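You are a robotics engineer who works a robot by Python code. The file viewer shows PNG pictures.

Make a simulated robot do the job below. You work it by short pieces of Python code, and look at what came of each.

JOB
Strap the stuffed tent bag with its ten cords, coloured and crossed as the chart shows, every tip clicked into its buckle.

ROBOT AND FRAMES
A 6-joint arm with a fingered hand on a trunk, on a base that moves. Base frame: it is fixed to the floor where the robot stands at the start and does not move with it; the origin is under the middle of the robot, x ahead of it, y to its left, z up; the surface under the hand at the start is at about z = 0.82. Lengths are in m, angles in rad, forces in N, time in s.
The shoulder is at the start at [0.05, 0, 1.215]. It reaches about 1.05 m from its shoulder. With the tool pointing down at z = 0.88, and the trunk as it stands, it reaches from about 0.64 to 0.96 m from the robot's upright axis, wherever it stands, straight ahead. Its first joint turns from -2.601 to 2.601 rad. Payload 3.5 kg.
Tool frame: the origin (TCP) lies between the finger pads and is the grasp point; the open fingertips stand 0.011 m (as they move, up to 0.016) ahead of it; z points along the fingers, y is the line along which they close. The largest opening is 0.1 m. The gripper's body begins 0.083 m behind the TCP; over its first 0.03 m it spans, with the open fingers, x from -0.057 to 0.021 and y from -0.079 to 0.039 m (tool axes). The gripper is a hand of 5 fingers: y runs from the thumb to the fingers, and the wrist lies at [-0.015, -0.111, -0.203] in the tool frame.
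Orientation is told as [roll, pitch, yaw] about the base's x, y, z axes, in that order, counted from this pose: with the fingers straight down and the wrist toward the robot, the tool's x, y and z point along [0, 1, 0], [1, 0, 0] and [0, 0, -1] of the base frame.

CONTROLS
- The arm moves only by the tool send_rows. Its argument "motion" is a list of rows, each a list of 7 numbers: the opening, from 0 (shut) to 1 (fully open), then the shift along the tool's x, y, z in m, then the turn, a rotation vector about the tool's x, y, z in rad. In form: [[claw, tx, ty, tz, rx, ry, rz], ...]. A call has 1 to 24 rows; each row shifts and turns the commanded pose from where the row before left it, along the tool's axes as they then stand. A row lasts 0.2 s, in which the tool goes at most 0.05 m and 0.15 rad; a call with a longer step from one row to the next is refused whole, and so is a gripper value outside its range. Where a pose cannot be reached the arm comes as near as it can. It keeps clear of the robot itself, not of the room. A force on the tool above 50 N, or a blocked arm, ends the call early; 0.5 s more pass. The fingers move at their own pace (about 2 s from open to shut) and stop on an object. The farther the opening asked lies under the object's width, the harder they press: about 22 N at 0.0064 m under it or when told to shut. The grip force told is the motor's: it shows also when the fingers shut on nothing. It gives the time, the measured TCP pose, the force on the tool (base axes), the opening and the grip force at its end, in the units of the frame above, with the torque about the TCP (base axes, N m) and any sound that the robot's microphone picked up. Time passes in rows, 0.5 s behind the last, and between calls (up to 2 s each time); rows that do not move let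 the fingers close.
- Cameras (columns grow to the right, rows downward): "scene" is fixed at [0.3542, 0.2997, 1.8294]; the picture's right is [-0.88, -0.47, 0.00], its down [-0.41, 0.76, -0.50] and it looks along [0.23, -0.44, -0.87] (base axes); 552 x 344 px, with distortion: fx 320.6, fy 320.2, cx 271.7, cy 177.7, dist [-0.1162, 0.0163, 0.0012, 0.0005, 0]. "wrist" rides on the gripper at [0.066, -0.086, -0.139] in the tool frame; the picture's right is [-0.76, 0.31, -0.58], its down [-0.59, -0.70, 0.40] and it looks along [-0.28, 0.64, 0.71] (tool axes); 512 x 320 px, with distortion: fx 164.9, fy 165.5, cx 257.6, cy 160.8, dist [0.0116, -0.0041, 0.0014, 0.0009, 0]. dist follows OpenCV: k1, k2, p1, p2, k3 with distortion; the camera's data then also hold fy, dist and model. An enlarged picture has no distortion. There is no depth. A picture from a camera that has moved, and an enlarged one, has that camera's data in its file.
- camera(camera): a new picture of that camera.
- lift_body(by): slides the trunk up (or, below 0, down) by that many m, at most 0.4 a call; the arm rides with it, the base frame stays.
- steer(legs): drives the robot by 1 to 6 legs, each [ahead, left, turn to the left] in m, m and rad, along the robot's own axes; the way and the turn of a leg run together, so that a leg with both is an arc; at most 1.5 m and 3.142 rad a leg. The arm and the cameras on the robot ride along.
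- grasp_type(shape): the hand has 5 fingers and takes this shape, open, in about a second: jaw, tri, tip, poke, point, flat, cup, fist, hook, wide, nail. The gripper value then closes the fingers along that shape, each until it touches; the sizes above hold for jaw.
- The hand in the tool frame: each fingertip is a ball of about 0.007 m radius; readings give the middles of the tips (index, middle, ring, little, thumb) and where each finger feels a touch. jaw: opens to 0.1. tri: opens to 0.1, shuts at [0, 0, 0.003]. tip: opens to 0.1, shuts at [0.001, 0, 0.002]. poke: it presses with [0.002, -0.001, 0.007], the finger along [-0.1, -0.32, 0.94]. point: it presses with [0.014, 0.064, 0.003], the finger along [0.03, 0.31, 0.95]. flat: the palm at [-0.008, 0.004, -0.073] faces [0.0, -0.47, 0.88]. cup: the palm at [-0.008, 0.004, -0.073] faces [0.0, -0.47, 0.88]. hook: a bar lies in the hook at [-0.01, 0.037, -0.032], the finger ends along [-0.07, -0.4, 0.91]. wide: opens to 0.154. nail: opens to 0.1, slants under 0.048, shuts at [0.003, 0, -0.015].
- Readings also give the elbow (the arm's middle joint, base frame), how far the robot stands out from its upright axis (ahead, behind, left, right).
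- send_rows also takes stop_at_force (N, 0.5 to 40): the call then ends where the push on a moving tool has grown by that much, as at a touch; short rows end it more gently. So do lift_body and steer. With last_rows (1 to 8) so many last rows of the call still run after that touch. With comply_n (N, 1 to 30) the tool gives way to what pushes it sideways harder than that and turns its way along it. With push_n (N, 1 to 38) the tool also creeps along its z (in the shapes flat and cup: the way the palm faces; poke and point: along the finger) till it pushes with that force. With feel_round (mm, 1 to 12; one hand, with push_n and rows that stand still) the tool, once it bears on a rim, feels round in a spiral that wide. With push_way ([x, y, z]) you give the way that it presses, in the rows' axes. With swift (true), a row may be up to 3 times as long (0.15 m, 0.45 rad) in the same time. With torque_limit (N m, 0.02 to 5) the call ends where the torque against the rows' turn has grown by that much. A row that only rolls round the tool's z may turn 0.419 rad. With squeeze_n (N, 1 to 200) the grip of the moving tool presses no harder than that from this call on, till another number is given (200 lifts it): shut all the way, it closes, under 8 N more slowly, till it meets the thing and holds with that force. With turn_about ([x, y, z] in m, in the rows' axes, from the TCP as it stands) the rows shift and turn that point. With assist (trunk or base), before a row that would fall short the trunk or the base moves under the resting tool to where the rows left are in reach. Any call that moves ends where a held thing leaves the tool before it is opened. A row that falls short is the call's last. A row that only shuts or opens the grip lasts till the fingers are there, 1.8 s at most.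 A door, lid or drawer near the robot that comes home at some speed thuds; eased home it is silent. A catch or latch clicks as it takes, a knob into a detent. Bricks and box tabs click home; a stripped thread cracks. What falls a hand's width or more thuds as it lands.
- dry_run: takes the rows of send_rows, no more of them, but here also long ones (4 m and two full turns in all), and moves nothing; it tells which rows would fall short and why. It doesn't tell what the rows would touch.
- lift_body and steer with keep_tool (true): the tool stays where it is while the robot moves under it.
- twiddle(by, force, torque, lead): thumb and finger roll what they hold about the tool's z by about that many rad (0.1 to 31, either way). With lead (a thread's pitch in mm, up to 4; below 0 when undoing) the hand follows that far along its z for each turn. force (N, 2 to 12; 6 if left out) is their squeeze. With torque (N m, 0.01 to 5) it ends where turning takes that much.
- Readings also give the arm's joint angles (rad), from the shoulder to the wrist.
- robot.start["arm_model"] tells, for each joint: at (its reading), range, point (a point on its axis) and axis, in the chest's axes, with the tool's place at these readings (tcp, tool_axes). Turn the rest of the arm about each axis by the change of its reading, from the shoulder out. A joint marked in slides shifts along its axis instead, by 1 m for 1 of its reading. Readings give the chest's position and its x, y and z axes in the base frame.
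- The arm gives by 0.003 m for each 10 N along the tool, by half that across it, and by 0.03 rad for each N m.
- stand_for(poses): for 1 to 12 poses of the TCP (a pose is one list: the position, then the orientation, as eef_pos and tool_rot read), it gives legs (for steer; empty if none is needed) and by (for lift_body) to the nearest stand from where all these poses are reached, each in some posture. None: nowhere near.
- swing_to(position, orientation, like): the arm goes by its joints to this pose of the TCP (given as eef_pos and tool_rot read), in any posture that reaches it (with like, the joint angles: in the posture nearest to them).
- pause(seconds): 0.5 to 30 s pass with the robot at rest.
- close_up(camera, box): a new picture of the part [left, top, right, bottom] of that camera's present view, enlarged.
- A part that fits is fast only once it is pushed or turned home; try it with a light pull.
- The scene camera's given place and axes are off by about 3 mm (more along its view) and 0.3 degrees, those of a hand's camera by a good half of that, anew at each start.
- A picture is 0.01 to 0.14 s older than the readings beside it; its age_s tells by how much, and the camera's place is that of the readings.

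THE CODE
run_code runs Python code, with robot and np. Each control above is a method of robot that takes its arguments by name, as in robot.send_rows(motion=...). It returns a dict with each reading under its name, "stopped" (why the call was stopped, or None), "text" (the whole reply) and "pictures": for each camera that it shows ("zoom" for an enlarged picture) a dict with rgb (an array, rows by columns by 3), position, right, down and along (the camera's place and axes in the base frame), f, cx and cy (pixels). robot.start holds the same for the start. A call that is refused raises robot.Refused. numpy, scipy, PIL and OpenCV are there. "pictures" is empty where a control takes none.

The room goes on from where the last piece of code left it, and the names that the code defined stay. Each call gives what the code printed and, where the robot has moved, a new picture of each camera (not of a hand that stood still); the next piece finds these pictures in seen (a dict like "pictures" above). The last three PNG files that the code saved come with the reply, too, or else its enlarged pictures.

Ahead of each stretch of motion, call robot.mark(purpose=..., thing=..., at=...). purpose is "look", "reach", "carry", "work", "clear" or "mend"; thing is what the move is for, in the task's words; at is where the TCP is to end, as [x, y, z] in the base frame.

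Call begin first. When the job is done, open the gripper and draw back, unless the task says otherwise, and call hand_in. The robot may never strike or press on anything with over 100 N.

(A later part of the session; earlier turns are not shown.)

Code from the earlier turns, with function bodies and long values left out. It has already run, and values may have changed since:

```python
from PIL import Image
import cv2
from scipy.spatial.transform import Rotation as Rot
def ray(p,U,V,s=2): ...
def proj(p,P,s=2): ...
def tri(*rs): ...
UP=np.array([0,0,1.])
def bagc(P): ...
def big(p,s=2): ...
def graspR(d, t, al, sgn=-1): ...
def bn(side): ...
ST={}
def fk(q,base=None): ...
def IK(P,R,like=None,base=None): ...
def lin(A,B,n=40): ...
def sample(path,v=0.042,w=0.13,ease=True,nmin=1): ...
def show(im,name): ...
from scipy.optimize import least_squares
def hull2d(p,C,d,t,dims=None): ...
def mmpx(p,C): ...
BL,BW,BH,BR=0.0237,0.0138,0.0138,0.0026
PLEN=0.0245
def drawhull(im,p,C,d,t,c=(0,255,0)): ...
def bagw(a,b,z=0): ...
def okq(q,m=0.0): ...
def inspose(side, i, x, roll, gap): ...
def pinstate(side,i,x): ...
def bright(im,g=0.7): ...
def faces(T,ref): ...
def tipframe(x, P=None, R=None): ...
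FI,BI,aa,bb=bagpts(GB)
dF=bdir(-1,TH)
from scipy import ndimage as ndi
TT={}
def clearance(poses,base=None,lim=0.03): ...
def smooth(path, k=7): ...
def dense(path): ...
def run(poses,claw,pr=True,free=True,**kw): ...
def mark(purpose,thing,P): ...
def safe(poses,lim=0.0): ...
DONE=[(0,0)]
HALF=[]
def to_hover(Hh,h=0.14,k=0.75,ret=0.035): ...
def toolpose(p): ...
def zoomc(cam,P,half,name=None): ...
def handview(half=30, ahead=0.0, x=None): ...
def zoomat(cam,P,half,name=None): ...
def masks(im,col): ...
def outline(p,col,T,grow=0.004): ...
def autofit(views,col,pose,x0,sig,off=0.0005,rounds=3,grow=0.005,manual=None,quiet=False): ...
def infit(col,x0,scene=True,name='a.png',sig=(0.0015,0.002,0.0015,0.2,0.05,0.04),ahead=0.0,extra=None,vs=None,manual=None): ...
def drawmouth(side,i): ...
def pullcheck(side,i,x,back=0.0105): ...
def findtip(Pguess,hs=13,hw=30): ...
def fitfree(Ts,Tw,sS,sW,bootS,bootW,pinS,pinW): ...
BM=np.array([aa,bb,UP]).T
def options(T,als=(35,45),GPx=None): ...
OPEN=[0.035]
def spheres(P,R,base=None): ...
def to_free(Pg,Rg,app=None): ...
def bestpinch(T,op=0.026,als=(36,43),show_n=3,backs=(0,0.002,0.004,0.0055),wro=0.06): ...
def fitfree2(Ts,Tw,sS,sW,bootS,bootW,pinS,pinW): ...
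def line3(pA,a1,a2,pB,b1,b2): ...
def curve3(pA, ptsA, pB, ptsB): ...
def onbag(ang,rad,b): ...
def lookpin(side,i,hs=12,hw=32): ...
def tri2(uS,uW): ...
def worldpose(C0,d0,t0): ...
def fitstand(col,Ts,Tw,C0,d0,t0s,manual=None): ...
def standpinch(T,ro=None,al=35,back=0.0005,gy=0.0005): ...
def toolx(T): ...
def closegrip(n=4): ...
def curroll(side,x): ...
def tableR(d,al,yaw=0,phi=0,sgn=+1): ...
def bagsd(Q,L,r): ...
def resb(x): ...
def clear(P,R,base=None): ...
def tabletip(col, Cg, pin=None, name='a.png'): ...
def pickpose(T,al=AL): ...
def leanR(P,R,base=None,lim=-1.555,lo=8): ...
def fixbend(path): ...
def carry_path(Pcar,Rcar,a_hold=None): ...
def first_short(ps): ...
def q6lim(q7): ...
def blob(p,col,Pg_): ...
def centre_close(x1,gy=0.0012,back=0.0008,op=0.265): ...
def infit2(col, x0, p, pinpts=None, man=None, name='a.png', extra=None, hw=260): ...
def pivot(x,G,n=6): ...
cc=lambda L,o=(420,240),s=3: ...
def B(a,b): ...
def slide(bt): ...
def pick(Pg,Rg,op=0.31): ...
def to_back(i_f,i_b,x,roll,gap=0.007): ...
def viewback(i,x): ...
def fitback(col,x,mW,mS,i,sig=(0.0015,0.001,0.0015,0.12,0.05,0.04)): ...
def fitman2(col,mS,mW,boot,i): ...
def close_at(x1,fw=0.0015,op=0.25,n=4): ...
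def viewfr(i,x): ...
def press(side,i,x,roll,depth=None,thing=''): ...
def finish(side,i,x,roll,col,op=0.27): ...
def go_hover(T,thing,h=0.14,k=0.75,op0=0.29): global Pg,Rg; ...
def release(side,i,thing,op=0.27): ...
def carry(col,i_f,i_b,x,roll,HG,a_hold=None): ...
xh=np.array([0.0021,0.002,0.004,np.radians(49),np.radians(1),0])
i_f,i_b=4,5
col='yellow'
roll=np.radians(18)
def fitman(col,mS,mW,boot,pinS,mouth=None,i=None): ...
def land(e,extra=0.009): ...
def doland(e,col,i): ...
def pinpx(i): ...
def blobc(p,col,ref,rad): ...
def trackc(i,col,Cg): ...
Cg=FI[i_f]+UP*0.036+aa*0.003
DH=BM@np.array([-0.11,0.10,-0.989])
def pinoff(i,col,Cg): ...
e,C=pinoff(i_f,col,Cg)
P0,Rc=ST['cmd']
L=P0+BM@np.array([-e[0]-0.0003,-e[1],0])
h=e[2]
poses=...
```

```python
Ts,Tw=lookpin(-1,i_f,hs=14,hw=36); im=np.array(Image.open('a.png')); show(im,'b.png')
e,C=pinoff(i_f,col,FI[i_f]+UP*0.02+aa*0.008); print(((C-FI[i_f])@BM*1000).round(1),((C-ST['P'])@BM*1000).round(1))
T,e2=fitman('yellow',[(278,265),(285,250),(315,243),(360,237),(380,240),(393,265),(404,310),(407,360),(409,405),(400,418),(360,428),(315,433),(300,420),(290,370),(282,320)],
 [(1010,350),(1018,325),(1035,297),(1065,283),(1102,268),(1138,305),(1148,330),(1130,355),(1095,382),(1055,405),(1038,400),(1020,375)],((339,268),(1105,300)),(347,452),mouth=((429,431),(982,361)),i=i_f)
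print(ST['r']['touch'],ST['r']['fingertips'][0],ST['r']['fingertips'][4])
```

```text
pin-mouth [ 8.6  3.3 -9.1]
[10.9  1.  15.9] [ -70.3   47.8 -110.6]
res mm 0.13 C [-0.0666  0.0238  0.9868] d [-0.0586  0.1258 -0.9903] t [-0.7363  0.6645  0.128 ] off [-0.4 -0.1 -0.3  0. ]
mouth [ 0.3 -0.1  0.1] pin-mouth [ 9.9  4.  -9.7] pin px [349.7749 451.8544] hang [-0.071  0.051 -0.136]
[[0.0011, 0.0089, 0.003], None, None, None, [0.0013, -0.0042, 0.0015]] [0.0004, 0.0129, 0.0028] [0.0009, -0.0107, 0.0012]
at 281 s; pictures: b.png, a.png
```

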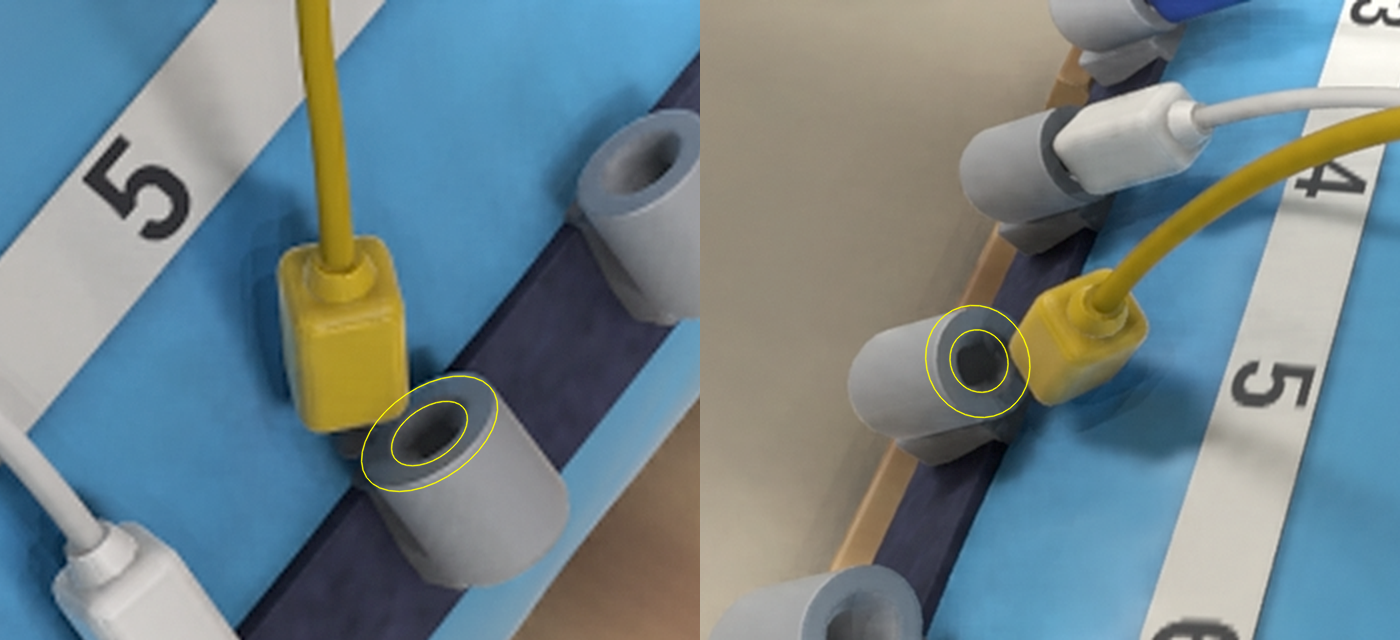

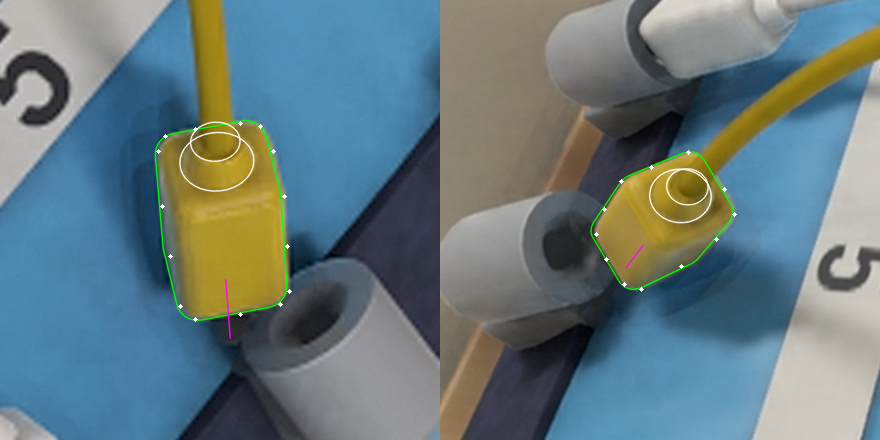

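```python
P0,Rc=ST['cmd']; tg=bagw(-0.0035,-0.0215,P0[2]+0.018); dv=(tg-P0)@BM; print(dv)
poses=[(P0+BM@np.array([dv[0]*s,dv[1]*s,dv[2]*z]),Rc) for s,z in((0,0.12),(0.02,0.4),(0.1,0.7),(0.3,0.92),(0.58,1),(0.83,1),(0.96,1),(1,1))]
if safe(poses,0):
    mark('mend','free yellow pin back above front buckle 5',poses[-1][0]); r=run(poses,0)
    r=robot.pause(seconds=0.5); Cg=FI[i_f]+UP*0.033; e,C=pinoff(i_f,col,Cg)
    r=robot.pause(seconds=0.5); e,C=pinoff(i_f,col,Cg); print(r['time_s'])
    Ts,Tw=lookpin(-1,i_f,hs=14,hw=36)
```

```text
[-0.0065  0.0023  0.018 ]
n 8 bad [] min [ 1.667  0.193  0.807 -1.502 -1.248] max [ 1.691  0.198  0.808 -1.487 -1.228] maxstep 0.01
clear {}
t 282.2 P [-0.0036 -0.0232  1.1169] F [-0.2 -0.4 -0.7] ff 22.6 q [ 0.192  0.805 -1.497 -1.227] err [-0.2 -1.7  0.2] 0.003 touch [True, False, False, False, True] []
pin-mouth [-2.6  0.9  8.4]
pin-mouth [-3.3  0.7  8.6]
284.8
at 285 s; pictures: scene, wrist, a.png
```

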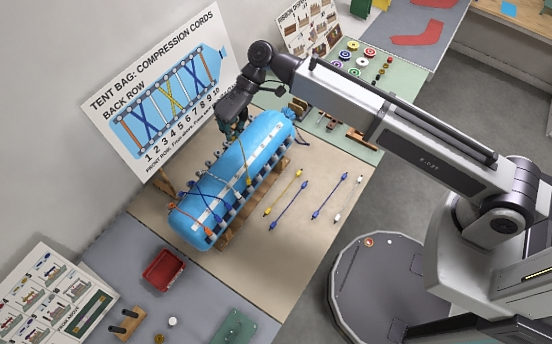

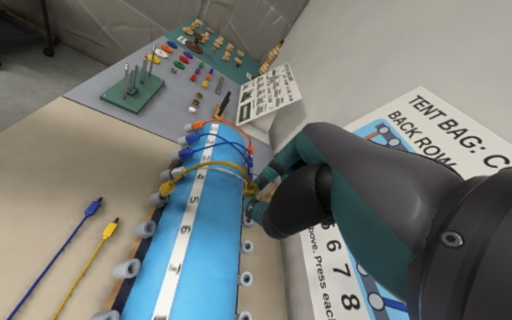

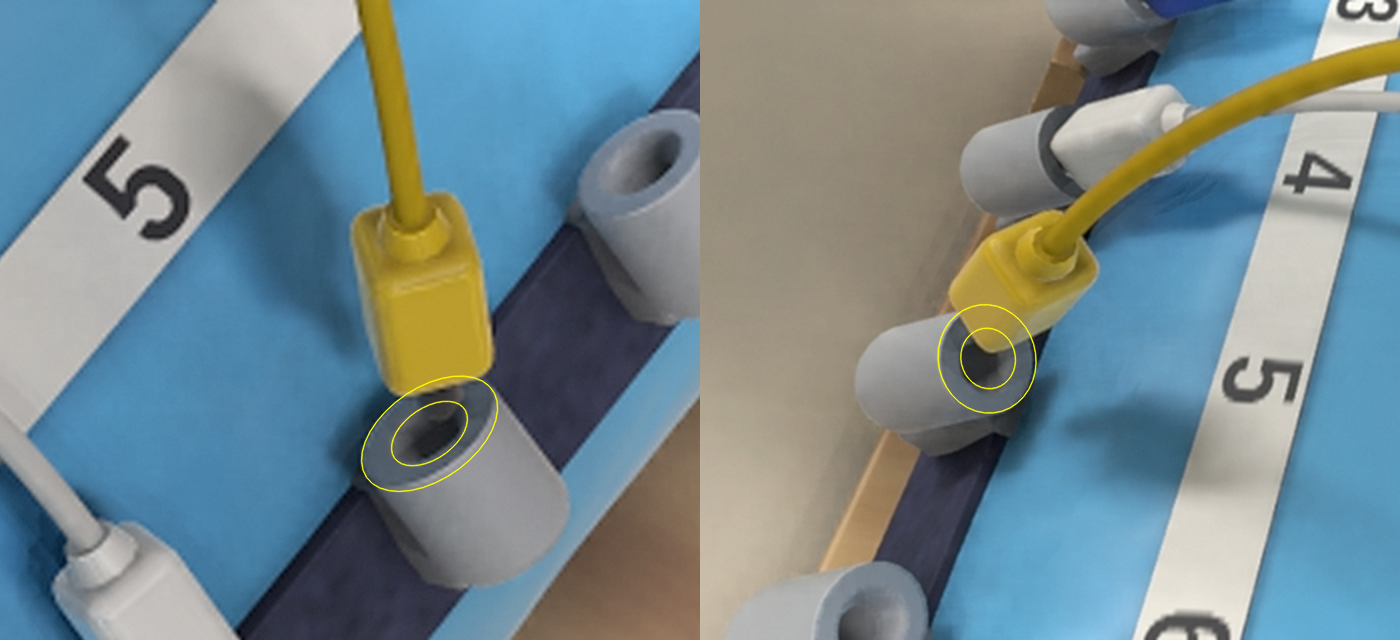

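```python
def drop_in(i,col,Cg,aim=-0.0028):
    e,C=pinoff(i,col,Cg); P0,Rc=ST['cmd']; L=P0+BM@np.array([aim-e[0],-e[1],0]); h=e[2]; lat=np.linalg.norm(L-P0)
    if lat>0.012 or not 0.003<h<0.03: print('off too far'); return False
    z1=max(h-0.007,0)
    ps=[(P0+(L-P0)*s-UP*z1*z,Rc) for s,z in(((0.1,0.1),(0.35,0.3),(0.65,0.55),(0.9,0.8),(1,1)) if lat>0.003 or z1>0.006 else ((0.5,0.5),(1,1)))]
    ps+=[(L-UP*(h-0.0035),Rc),(L-UP*(h+0.0005),Rc),(L-UP*(h+0.0045),Rc),(L-UP*(h+0.008)+aa*0.0005,Rc),(L-UP*(h+0.0095)+aa*0.002,Rc)]
    mark('carry','free %s pin into the funnel of front buckle %d'%(col,i+1),ps[-1][0]); run(ps,0); return True
drop_in(i_f,col,Cg)
Ts,Tw=lookpin(-1,i_f,hs=14,hw=36)
```

```text
pin-mouth [-3.3  0.7  8.6]
t 286.5 P [-0.0017 -0.023   1.0992] F [ 1.6 -0.4  0. ] ff 21.7 q [ 0.194  0.808 -1.48  -1.246] err [-0.6 -0.   0.6] 0.002 touch [True, False, False, False, True] []
at 287 s; pictures: scene, wrist, a.png
```

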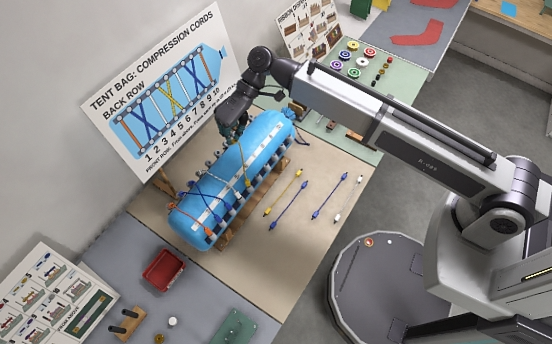

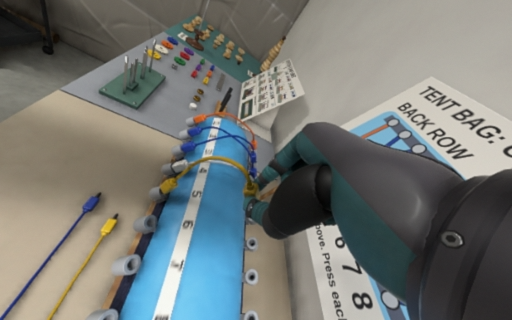

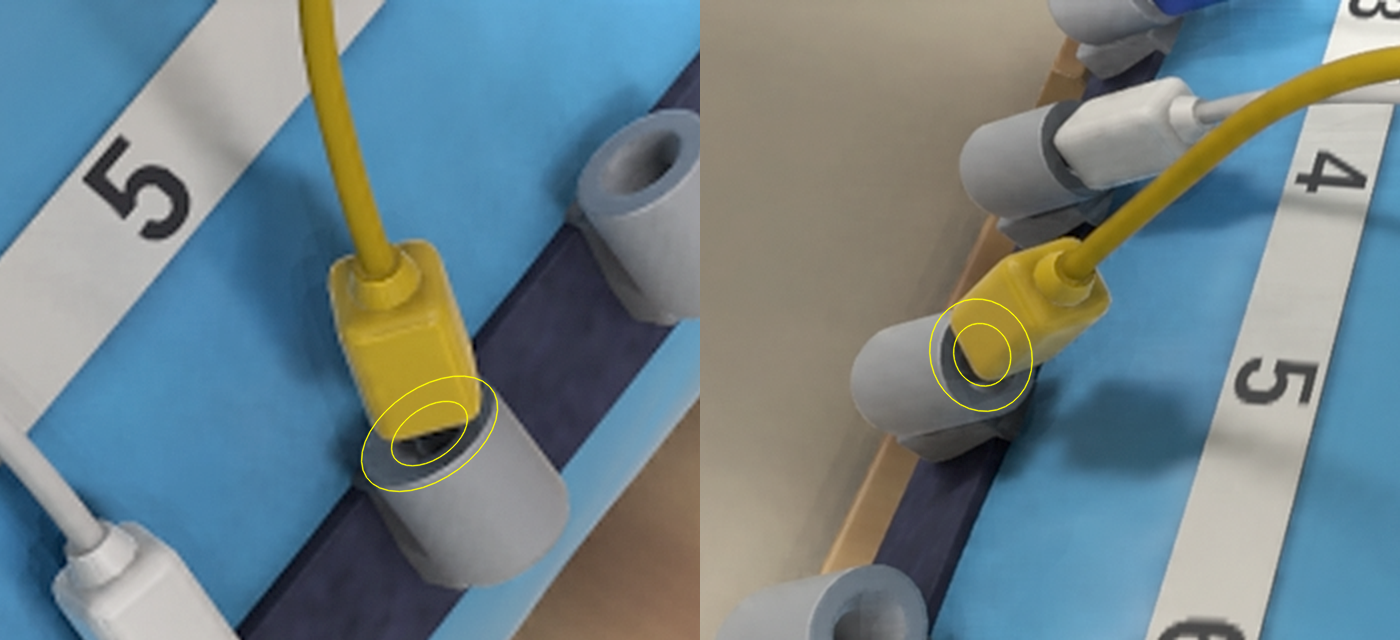

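```python
HANGL=np.array([-0.078,0.046,-0.135])
poses=to_back(i_f,i_b,xh,roll)
if safe(poses,0):
    mark('carry','yellow tip to back buckle 6',poses[-1][0]); r=run(poses,0); viewback(i_b,xh)
```

```text
chord [np.float64(0.126), np.float64(0.127), np.float64(0.126), np.float64(0.125), np.float64(0.124), np.float64(0.124), np.float64(0.125), np.float64(0.126)]
n 8 bad [] min [ 1.526  0.202  0.809 -1.494 -1.259] max [ 1.657  0.281  0.813 -1.485 -1.247] maxstep 0.02
clear {'bag': (13, 'ttip', 7), 'buckle': (24, 'itip', 7)}
t 288.4 P [ 0.065 -0.026  1.002] F [ 0.5 -0.2 -0.4] ff 22.4 q [ 0.281  0.813 -1.482 -1.264] err [ 0.4  0.1 -0.5] 0.008 touch [True, False, False, False, True] []
298 149; 366 152; [-6.7  0.1  0.1] [0.0011, 0.0089, 0.0032] [-0.0002, -0.0049, 0.0018]
at 289 s; pictures: scene, wrist, a.png
```

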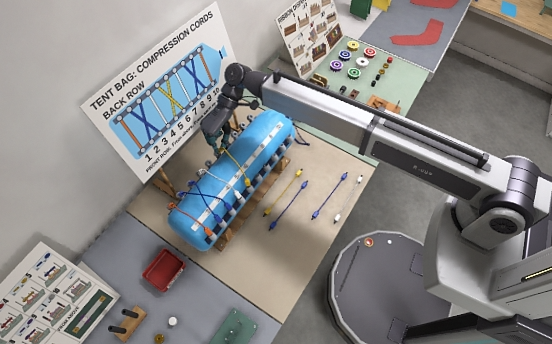

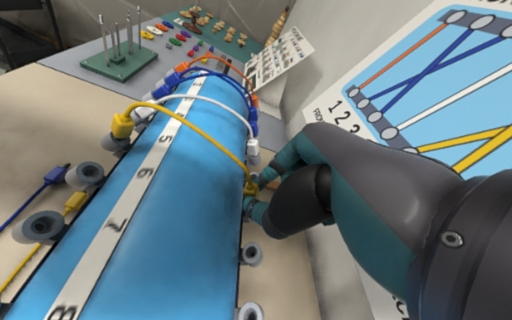

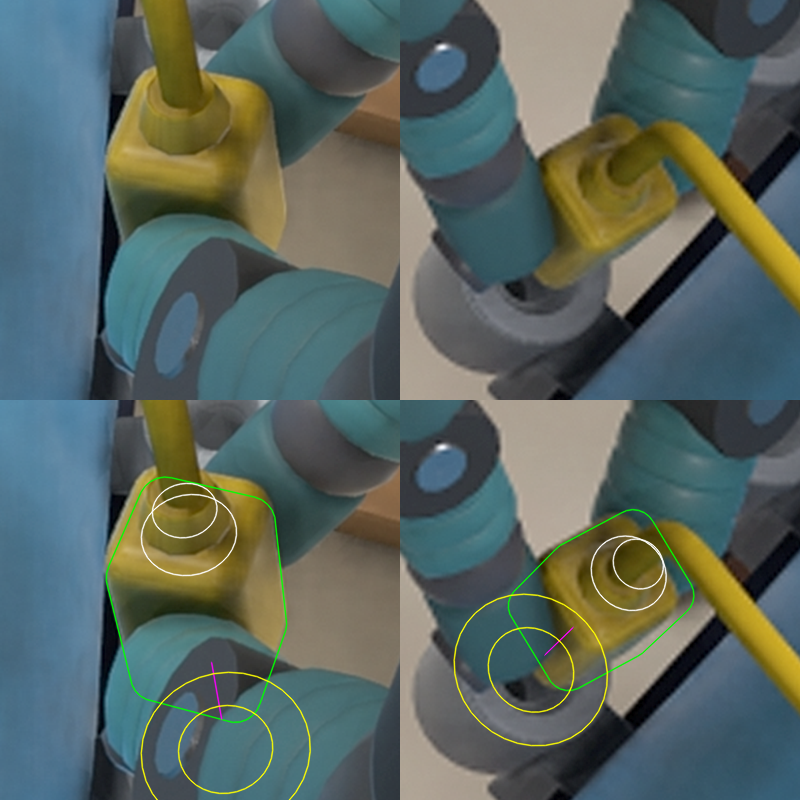

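```python
OPEN[0]=0.02
ok=finish(1,i_b,xh,roll,'yellow'); print(ok)
Ts,Tw=lookpin(-1,i_f,hs=14,hw=40)
```

```text
clear {'bag': (6, 'ttip', 0), 'buckle': (5, 'itip', 0)}
t 290.7 P [ 0.075  -0.0264  0.9861] F [-9.67 -1.8  12.7 ] ff 22.3 q [ 0.297  0.81  -1.475 -1.274] err [-2.9  0.   6.5] 0.005 touch [True, False, False, False, True] ['heard: snap']
pin [12.4  0.8 -0.4] F [-15.7  -1.8  -2.7]
pull: pin [10.5  1.1 -1.6] F [ 5.2 -3.2 -2.3] None
t 294.4 P [ 0.0729 -0.0276  0.9868] F [-0.09 -0.13 -0.69] ff 0.0 q [ 0.29   0.808 -1.473 -1.272] err [ 0.7 -1.5 -2.7] 0.005 touch [] []
True
at 294 s; pictures: scene, wrist, a.png
```

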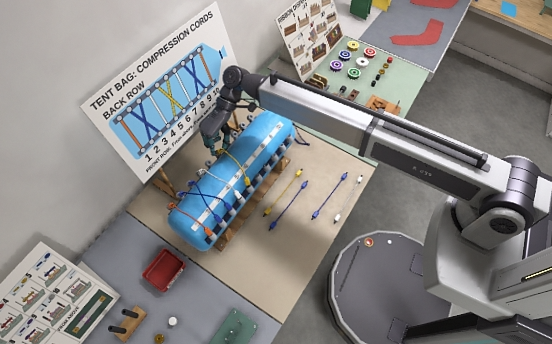

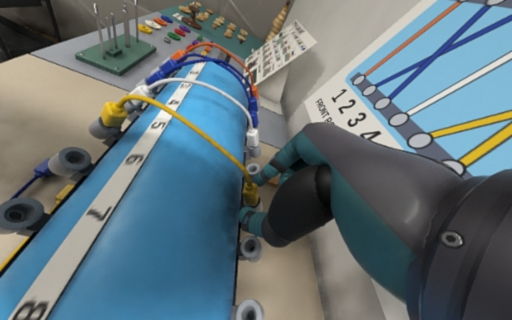

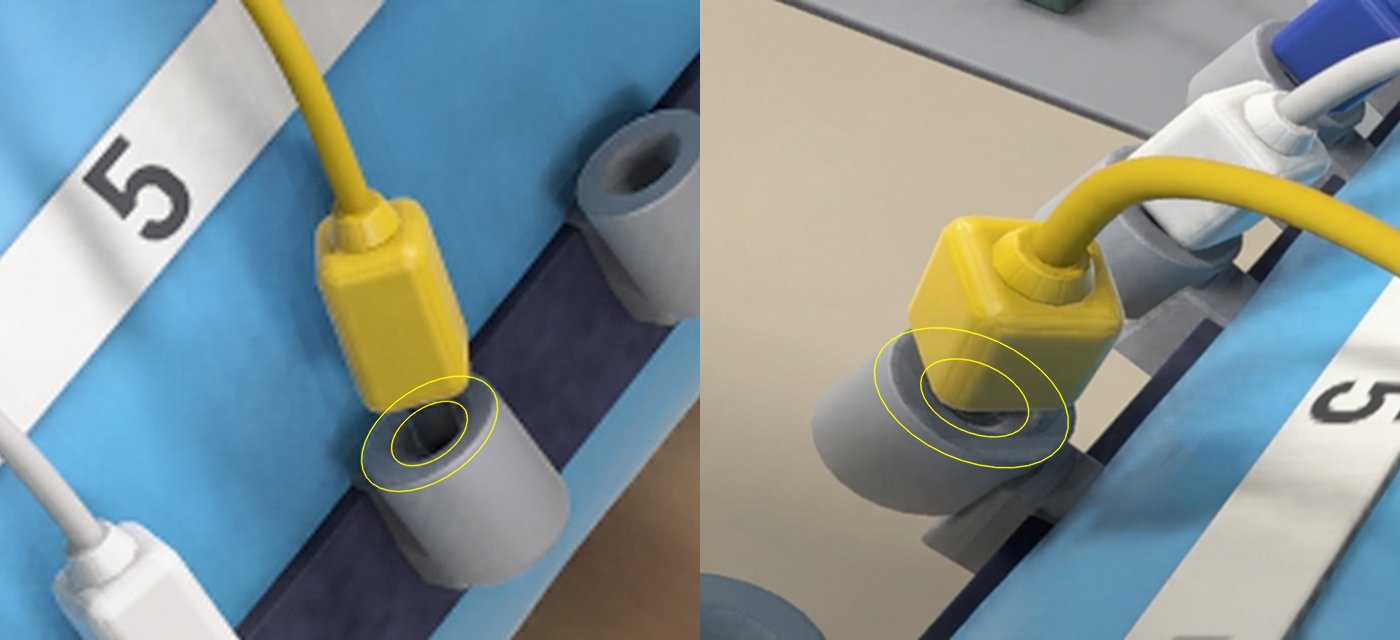

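```python
T=fitman2('yellow',[(315,238),(322,220),(390,200),(412,201),(425,220),(445,275),(466,330),(468,385),(455,398),(415,408),(375,413),(362,402),(340,345),(320,290)],
 [(909,318),(922,280),(940,235),(952,218),(990,217),(1035,221),(1108,265),(1122,305),(1120,335),(1098,372),(1072,405),(1020,411),(960,409),(935,398),(920,360)],((349,207),(1058,255)),i_f)
def pinch_opts(T,rolls,al=35,gy=0.001,op=0.027):
    C,d,t=T; tt=faces(T,bn(-1)); r0=np.degrees(np.arctan2(tt@bb,tt@bn(-1))); print('block roll',r0.round())
    for rr in rolls:
        t2=Rot.from_rotvec(d*np.radians(rr-r0)).as_matrix()@tt; R=graspR(d,t2,np.radians(al),+1); P=C+d*0.0012-R@np.array([0.0008,gy,0.0027]); OPEN[0]=op
        q=IK(P,R,like=np.array([-0.2,1.5,0,0.05,0.3,-1,-1.3])); print(rr,q.round(2),okq(q),end=' '); clearance([(P,R)],lim=0.015)
pinch_opts(T,(-45,-35,-25,-15,0,15,25,35))
```

```text
res mm 0.11 C [-0.0704  0.0193  0.9908] d [-0.4003  0.1747 -0.8996] t [-0.582   0.7098  0.3969] off [-0.9 -0.  -0.3  0.1]
pin [3.8 0.  0.6] tilt 11.7
block roll -44.0
-45 [ 0.1   1.37  0.    0.15  1.27 -1.6  -2.51] True clear {'bag': (-2, 'ttip', 0)}
-35 [ 0.08  1.39  0.    0.11  1.23 -1.44 -2.41] True clear {'bag': (1, 'ttip', 0)}
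-25 [ 0.06  1.4   0.    0.09  1.17 -1.28 -2.29] True clear {'bag': (4, 'ttip', 0), 'buckle': (15, 'tIP', 0)}
-15 [ 0.02  1.42  0.    0.06  1.08 -1.12 -2.14] True clear {'bag': (7, 'ttip', 0), 'buckle': (14, 'ttip', 0)}
0 [-0.06  1.46  0.    0.03  0.85 -0.9  -1.84] True clear {'bag': (12, 'ttip', 0), 'buckle': (12, 'ttip', 0)}
15 [-0.15  1.49  0.    0.02  0.49 -0.76 -1.4 ] True clear {'bag': (10, 'itip', 0), 'buckle': (13, 'ttip', 0), 'blocks': (14, 'imid', 0)}
25 [-0.22  1.5   0.    0.03  0.2  -0.75 -1.06] True clear {'bag': (7, 'itip', 0), 'buckle': (15, 'ttip', 0), 'blocks': (10, 'imid', 0), 'cords': (11, 'imid', 0)}
35 [-0.28  1.52  0.    0.04 -0.07 -0.8  -0.73] True clear {'bag': (5, 'itip', 0), 'buckle': (15, 'ttip', 0), 'blocks': (8, 'imid', 0), 'cords': (7, 'imid', 0)}
at 294 s; pictures: a.png
```

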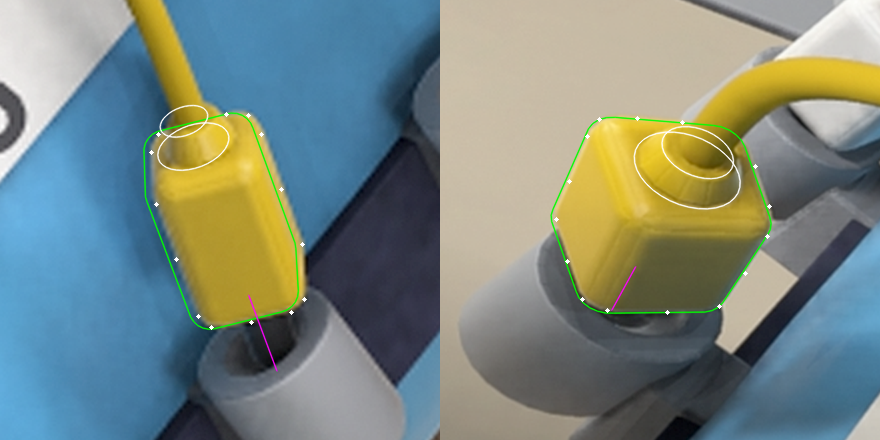

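```python
def pinchpose(T,rr,al=35,gy=0.001,fw=0.0015):
    C,d,t=T; tt=faces(T,bn(-1)); r0=np.degrees(np.arctan2(tt@bb,tt@bn(-1)))
    t2=Rot.from_rotvec(d*np.radians(rr-r0)).as_matrix()@tt; R=graspR(d,t2,np.radians(al),+1); return C+d*fw-R@np.array([0.0008,gy,0.0027]),R
def go_front(T,i,col,rr,op=0.27,gy=0.001,lim=0.0,**kw):
    Pg,Rg=pinchpose(T,rr,gy=gy,**kw); OPEN[0]=op/10; poses=to_free(Pg,Rg)
    if safe(poses,lim):
        mark('reach','%s tip standing in front buckle %d'%(col,i+1),Pg)
        r=run(poses,[min(op,float(ST['r']['gripper_width'])*10)]*2+[op]*(len(poses)-2))
        x0=toolx(T); print(x0[:3]*1000,np.degrees(x0[3:])); viewfr(i,x0); return x0
x0=go_front(T,i_f,col,34)
```

```text
n 13 bad [] min [ 1.517  0.03  -0.07  -1.498 -1.249] max [ 1.657  0.29   0.806 -0.793 -0.731] maxstep 0.18
clear {'bag': (5, 'itip', 12), 'buckle': (15, 'ttip', 12), 'blocks': (8, 'imid', 12), 'cords': (7, 'imid', 12)}
t 297.6 P [-0.0719  0.0202  0.9932] F [ 0.1 -0.6  0.1] ff 0.1 q [ 0.038 -0.049 -0.794 -0.763] err [0.1 0.9 0.9] 0.002 touch [] []
[-0.3948  0.7421  2.2647] [145.0325   0.0061  11.8492]
at 298 s; pictures: scene, wrist, a.png
```

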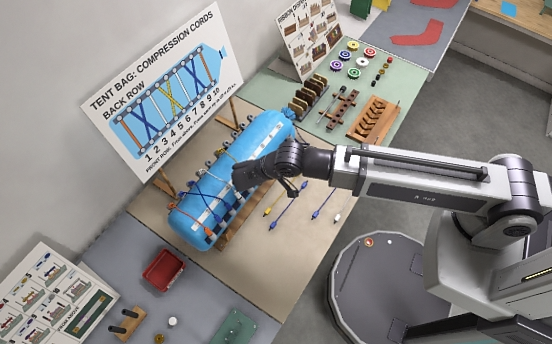

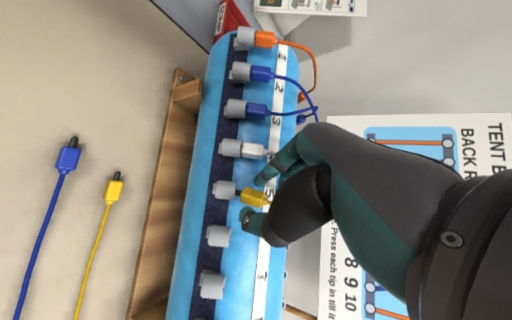

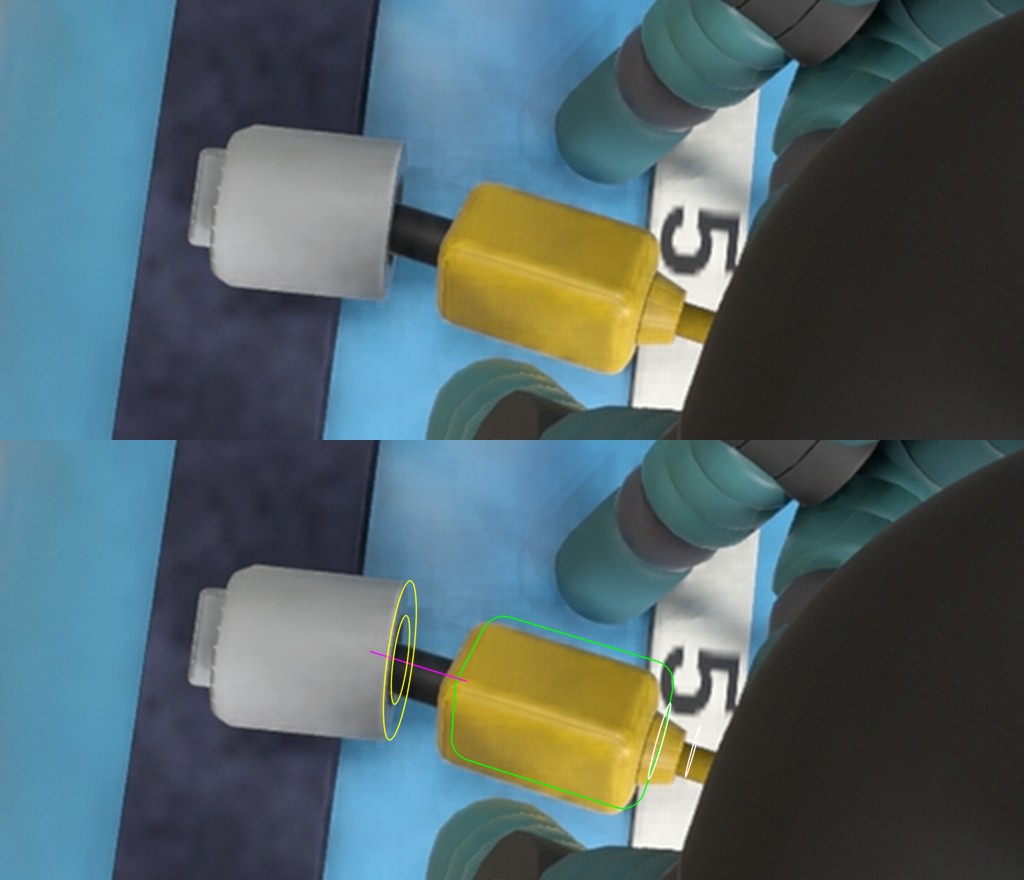

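```python
def outline(p,col,T,grow=0.004):
    im=big(p); m,hand=masks(im,col); C,d,t=T; mp=mmpx(p,C)
    q,_=hull2d(p,C,d,t,(BL+2*grow,BW+2*grow,BH+2*grow,BR)); reg=np.zeros(m.shape,np.uint8); cv2.fillConvexPoly(reg,np.round(q).astype(np.int32),1)
    mm=ndi.binary_fill_holes(m&(reg>0)); rr=0.0024/mp
    mm=ndi.distance_transform_edt(~(ndi.distance_transform_edt(mm)>rr))<=rr
    lab,n=ndi.label(mm)
    if n==0 or mm.all(): return np.zeros((0,2)),np.zeros(0,bool)
    mm=(lab==1+np.argmax(ndi.sum(mm,lab,range(1,n+1)))).astype(np.uint8)
    c=max(cv2.findContours(mm,cv2.RETR_EXTERNAL,cv2.CHAIN_APPROX_NONE)[0],key=len)[:,0]; hull=cv2.convexHull(c); c=c[::max(1,len(c)//70)]
    rad=max(4,int(0.0009/mp)); ker=np.ones((2*rad+1,)*2,np.float32)/(2*rad+1)**2
    hd=cv2.filter2D(hand.astype(np.float32),-1,ker); ex=cv2.filter2D((m&(mm==0)).astype(np.float32),-1,ker); inner=cv2.erode(reg,np.ones((5,5),np.uint8))
    keepm=(ex[c[:,1],c[:,0]]<0.15)&(inner[c[:,1],c[:,0]]>0); c=c[keepm]
    conc=np.array([cv2.pointPolygonTest(hull,(float(u),float(v)),True) for u,v in c])*mp>0.0004
    return c[~conc].astype(float),(hd[c[:,1],c[:,0]]>0.17)[~conc]
x1=x0.copy(); x1[:3]+=tipframe(x0,np.zeros(3),np.eye(3))[1]*0.0014
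r=closegrip(); t=r['touch']; x1[1]=(t[0][1]+t[4][1])/2; x1[5]=0.05
p=viewfr(i_f,x1)
xf=infit(col,x1,vs=[p],sig=(0.002,0.0006,0.002,0.06,0.12,0.1),name='b.png',extra=drawmouth(-1,i_f)); print(pinstate(-1,i_f,xf),np.degrees(curroll(-1,xf)),tipframe(xf)[1]@np.array([dF,bn(-1),bb]).T)
```

```text
t 299.4 P [-0.0721  0.0201  0.9932] F [-0.15 -0.18 -0.22] ff 21.5 q [ 0.038 -0.049 -0.794 -0.764] err [-0.1  0.4  0.5] 0.003 touch [True, False, False, False, True] []
touch ([0.0014, 0.0082, 0.0019], [0.0003, -0.0057, 0.0028])
fit rms 0.67 pts [(41, 21)] off [-0.  0.]
in hand [0.7 1.5 2.6] [141.    2.3   2.8] pin [19.8  0.6 18. ]
[ 4.5071 -0.5938  0.2742] 37.259458438899564 [ 0.9854 -0.1361  0.1028]
at 299 s; pictures: scene, wrist, a.png, b.png
```

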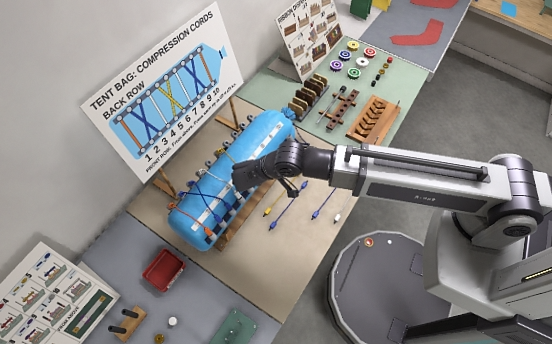

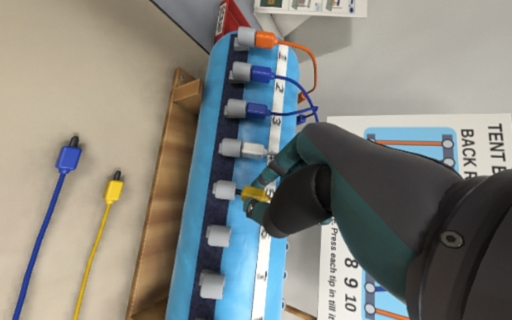

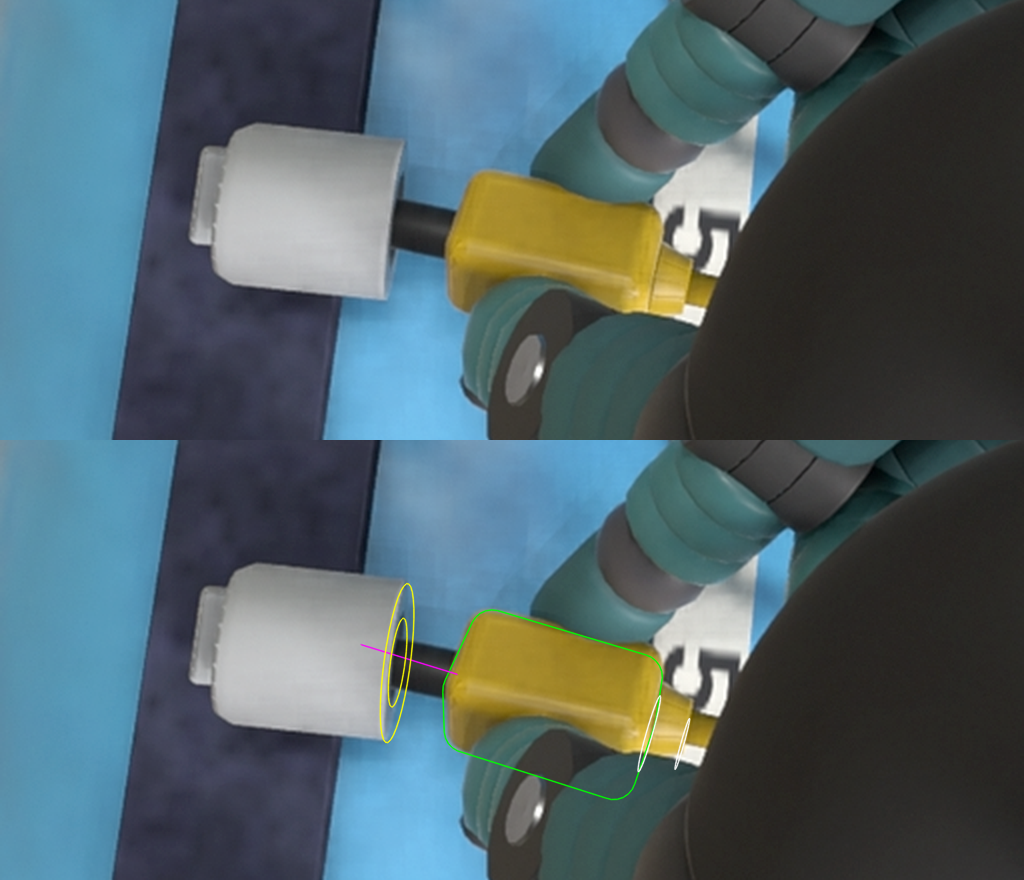

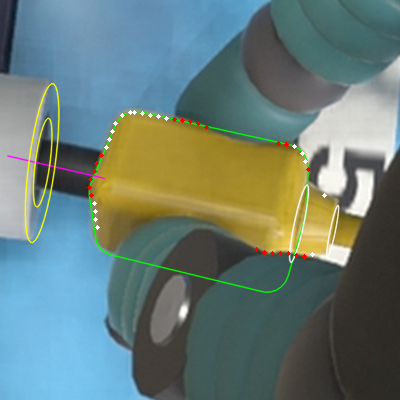

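```python
OPEN[0]=0.02
print(IK(*inspose(-1,i_f,xf,np.radians(20),-0.0205)))
ok=finish(-1,i_f,xf,np.radians(20),col,op=0.26); print(ok)
if ok: HALF.clear(); DONE.append((i_f,i_b))
p=viewfr(i_f,xf)
```

```text
[-0.1777  1.5132  0.      0.057   0.3462 -0.9583 -1.2835]
clear {'bag': (5, 'itip', 0), 'buckle': (6, 'itip', 0), 'blocks': (4, 'imid', 0), 'cords': (9, 'imid', 0)}
t 301.9 P [-0.0754  0.0227  0.9838] F [ 7.45  0.95 13.86] ff 22.0 q [ 0.059  0.34  -0.96  -1.278] err [1.6 0.6 5.4] 0.007 touch [True, False, False, False, True] ['heard: snap']
pin [15.   1.2  0.8] F [-15.7   0.6   1.7]
pull: pin [10.5 -1.3 -1.3] F [ 2.9  3.3 -2.6] None
t 305.0 P [-0.0708  0.0208  0.9863] F [-0.67 -0.24 -0.62] ff 0.0 q [ 0.065  0.335 -0.983 -1.278] err [-0.5 -1.1 -3.3] 0.009 touch [] []
True
at 305 s; pictures: scene, wrist, a.png
```

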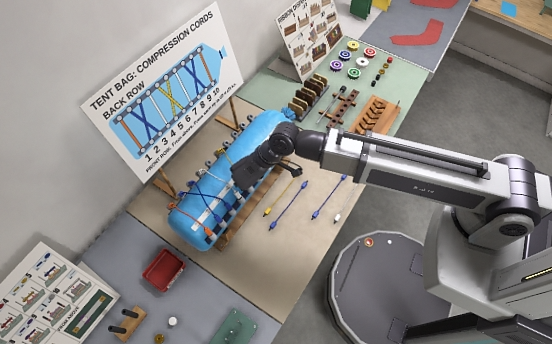

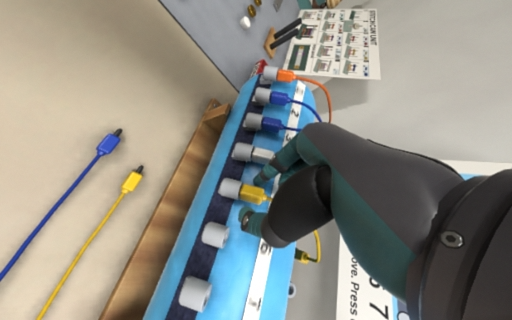

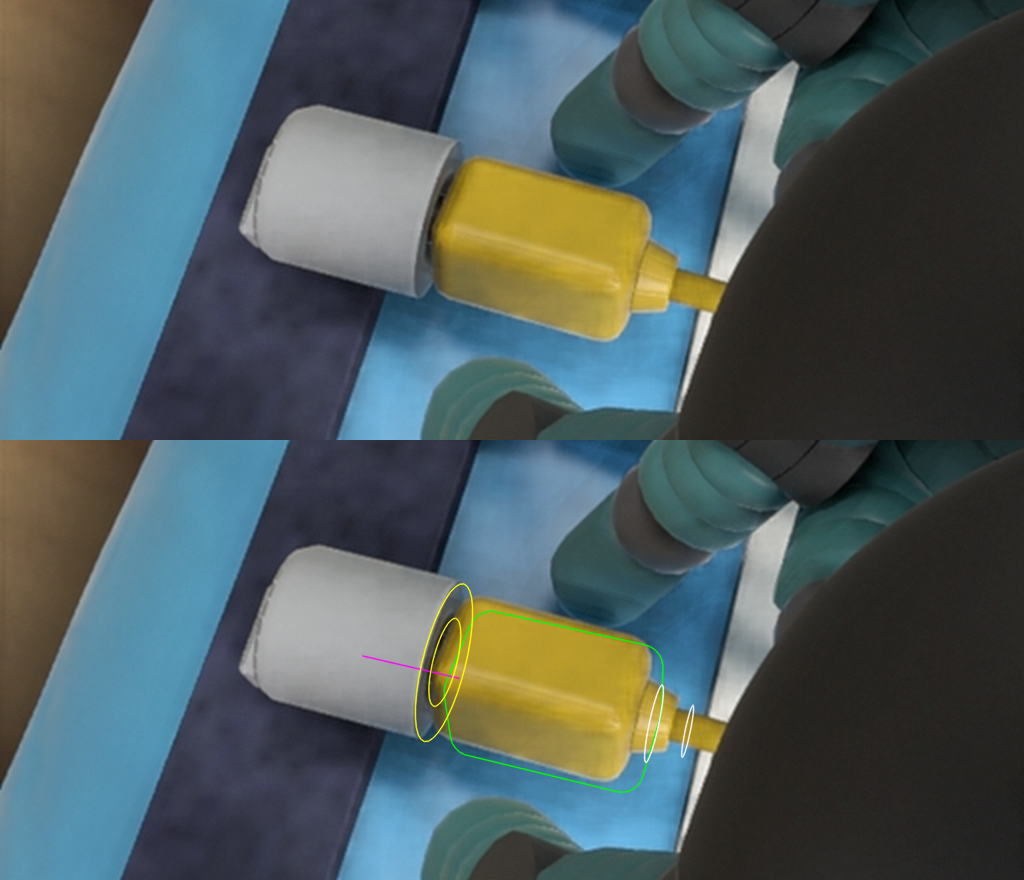

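```python
T=TT['Y1']; Pg,Rg=pickpose(T); Hh=(Pg-Rg[:,2]*0.012+UP*0.014,Rg); OPEN[0]=0.031
clearance([(Pg,Rg)])
for h,k in((0.14,0.75),(0.2,0.9),(0.25,1.0)):
    poses=to_hover(Hh,h,k); print(h,k,safe(poses,0)); print([tuple(bagc(P).round(2)) for P,R in poses][::2])
```

```text
clear {'table': (2, 'itip', 0), 'bag': (30, 'iknuck', 0), 'board': (16, 'imid', 0)}
n 13 bad [] min [ 1.131  0.033 -1.171 -1.074 -1.255] max [ 1.62   0.058  0.33  -1.004  0.712] maxstep 0.21
clear {'table': (23, 'itip', 12), 'bag': (-6, 'imid', 8), 'buckle': (-10, 'imid', 7), 'blocks': (10, 'itip', 0), 'cords': (12, 'itip', 2), 'board': (29, 'itip', 12)}
0.14 0.75 False
[(np.float64(-0.08), np.float64(0.03), np.float64(1.01)), (np.float64(-0.08), np.float64(-0.0), np.float64(1.03)), (np.float64(-0.08), np.float64(-0.04), np.float64(1.01)), (np.float64(-0.09), np.float64(-0.07), np.float64(0.97)), (np.float64(-0.11), np.float64(-0.11), np.float64(0.93)), (np.float64(-0.13), np.float64(-0.15), np.float64(0.88)), (np.float64(-0.14), np.float64(-0.17), np.float64(0.85))]
n 14 bad [] min [ 1.131  0.033 -1.171 -1.074 -1.255] max [ 1.635  0.058  0.33  -1.003  0.712] maxstep 0.18
clear {'table': (23, 'itip', 13), 'bag': (-9, 'imid', 9), 'buckle': (-11, 'mid', 9), 'blocks': (9, 'itip', 0), 'cords': (14, 'itip', 0), 'board': (29, 'itip', 13)}
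0.2 0.9 False
[(np.float64(-0.08), np.float64(0.03), np.float64(1.01)), (np.float64(-0.08), np.float64(-0.0), np.float64(1.04)), (np.float64(-0.08), np.float64(-0.03), np.float64(1.04)), (np.float64(-0.08), np.float64(-0.07), np.float64(1.01)), (np.float64(-0.09), np.float64(-0.11), np.float64(0.96)), (np.float64(-0.12), np.float64(-0.14), np.float64(0.91)), (np.float64(-0.14), np.float64(-0.17), np.float64(0.86))]
n 15 bad [] min [ 1.131  0.033 -1.171 -1.074 -1.255] max [ 1.656  0.058  0.331 -1.003  0.712] maxstep 0.17
clear {'table': (23, 'itip', 14), 'bag': (-10, 'imid', 10), 'buckle': (-11, 'mid', 10), 'blocks': (9, 'itip', 0), 'cords': (14, 'itip', 0), 'board': (29, 'itip', 14)}
0.25 1.0 False
[(np.float64(-0.08), np.float64(0.03), np.float64(1.01)), (np.float64(-0.08), np.float64(-0.0), np.float64(1.04)), (np.float64(-0.07), np.float64(-0.03), np.float64(1.05)), (np.float64(-0.07), np.float64(-0.06), np.float64(1.04)), (np.float64(-0.08), np.float64(-0.1), np.float64(1.0)), (np.float64(-0.1), np.float64(-0.13), np.float64(0.94)), (np.float64(-0.13), np.float64(-0.16), np.float64(0.88)), (np.float64(-0.14), np.float64(-0.17), np.float64(0.85))]
at 305 s; pictures: scene, wrist
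```

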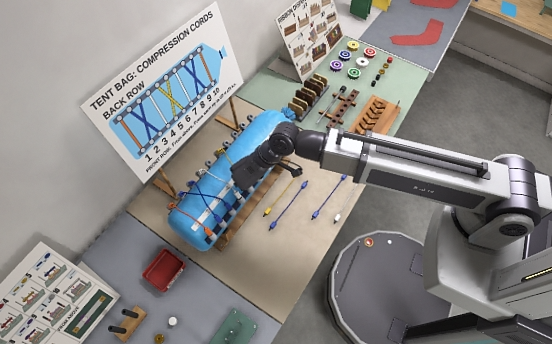

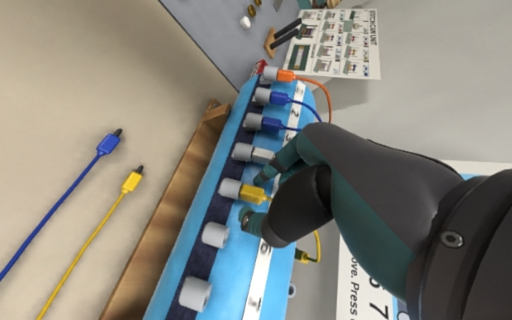

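```python
from scipy.optimize import minimize
JI=[0,1,3,4,5,6]
def arcopt(A,Bp,want=0.025,n=16,ends=2,base=None,like=None,h0=0.1):
    qa=IK(*A); qb=IK(*Bp,like=qa if like is None else like); ss=np.linspace(0,1,n); sc=np.array([1,1,0.4,2,2,2])
    def Q(x,s):
        q=qa+(qb-qa)*s; q[JI]+=sc*(x[:6]*np.sin(np.pi*s)+x[6:]*np.sin(2*np.pi*s)); return q
    def res(x):
        out=[]; Ps=[]
        for i,s in enumerate(ss):
            q=Q(x,s); P,R=fk(q); Ps.append(P)
            if 0<i<n-1:
                w=want*min(1,0.45+0.55*min(i,n-1-i)/ends); c=clear(P,R); out+=[max(0,w-v)*60 for v,_ in c.values()]
                out+=[max(0,0.012-q[3])*80,max(0,q[3]-0.32)*80,max(0,q6lim(q[6])+0.02-q[5])*10]
        Ps=np.array(Ps); return np.r_[out,x*1.2,np.diff(Ps,2,axis=0).ravel()*12]
    x0=np.zeros(12); x0[1]=h0; s=least_squares(res,x0,diff_step=None,max_nfev=30); x=s.x
    out=[fk(Q(x,s)) for s in np.linspace(0,1,60)]; ea=A[0]-out[0][0]; eb=Bp[0]-out[-1][0]
    out=[(P+ea*(1-s)+eb*s,R) for (P,R),s in zip(out,np.linspace(0,1,60))]; out[0]=A; out[-1]=Bp; return out
def to_hover2(Hh,ret=0.035,want=0.025,**kw):
    P0,Rc=ST['cmd']; A=(P0-Rc[:,2]*ret,Rc)
    return sample(smooth(dense(lin((P0,Rc),A,8)+arcopt(A,Hh,want,**kw)[1:]),5),v=0.035,w=0.14)
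poses=to_hover2(Hh,want=0.022); print(safe(poses,0)); print([tuple(bagc(P).round(3).tolist()) for P,R in poses])
```

```text
n 15 bad [] min [ 1.131  0.012 -1.171 -1.19  -1.256] max [ 1.59   0.058  0.331 -1.003  0.712] maxstep 0.17
clear {'table': (23, 'itip', 14), 'bag': (20, 'itip', 0), 'buckle': (21, 'palm1', 9), 'blocks': (9, 'itip', 0), 'cords': (14, 'itip', 0), 'board': (29, 'itip', 14)}
True
[(-0.076, 0.025, 1.005), (-0.1, 0.017, 1.012), (-0.121, 0.001, 1.0), (-0.138, -0.015, 0.987), (-0.153, -0.031, 0.973), (-0.164, -0.048, 0.957), (-0.171, -0.064, 0.94), (-0.176, -0.081, 0.922), (-0.177, -0.097, 0.904), (-0.175, -0.113, 0.888), (-0.171, -0.128, 0.874), (-0.163, -0.143, 0.864), (-0.155, -0.157, 0.857), (-0.148, -0.166, 0.855), (-0.145, -0.17, 0.854)]
at 305 s; pictures: scene, wrist
```

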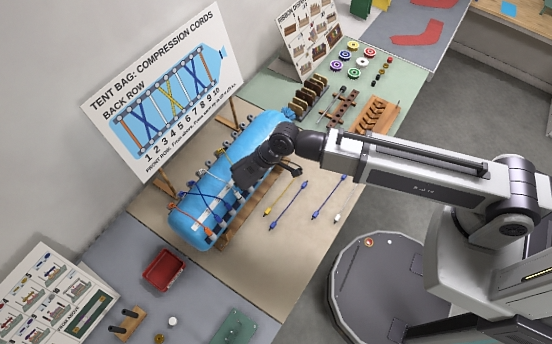

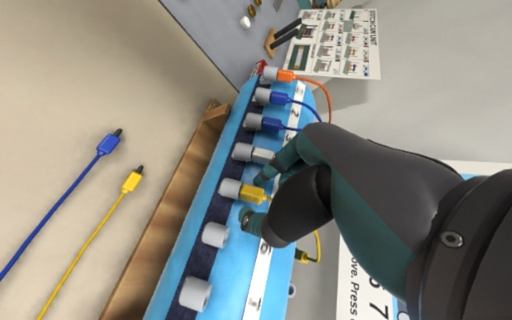

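```python
mark('reach','second yellow cord',Pg); run(poses,[0.26]*2+[0.31]*(len(poses)-2))
p=handview(45); im=bright(big(p),0.9); drawhull(im,p,*T); show(im,'a.png')
```

```text
t 308.4 P [-0.1462 -0.1688  0.8529] F [-0.3  0.   0.2] ff 0.0 q [ 0.035 -1.169 -1.079  0.712] err [-1.3  1.2 -0.7] 0.005 touch [] []
at 308 s; pictures: scene, wrist, a.png
```

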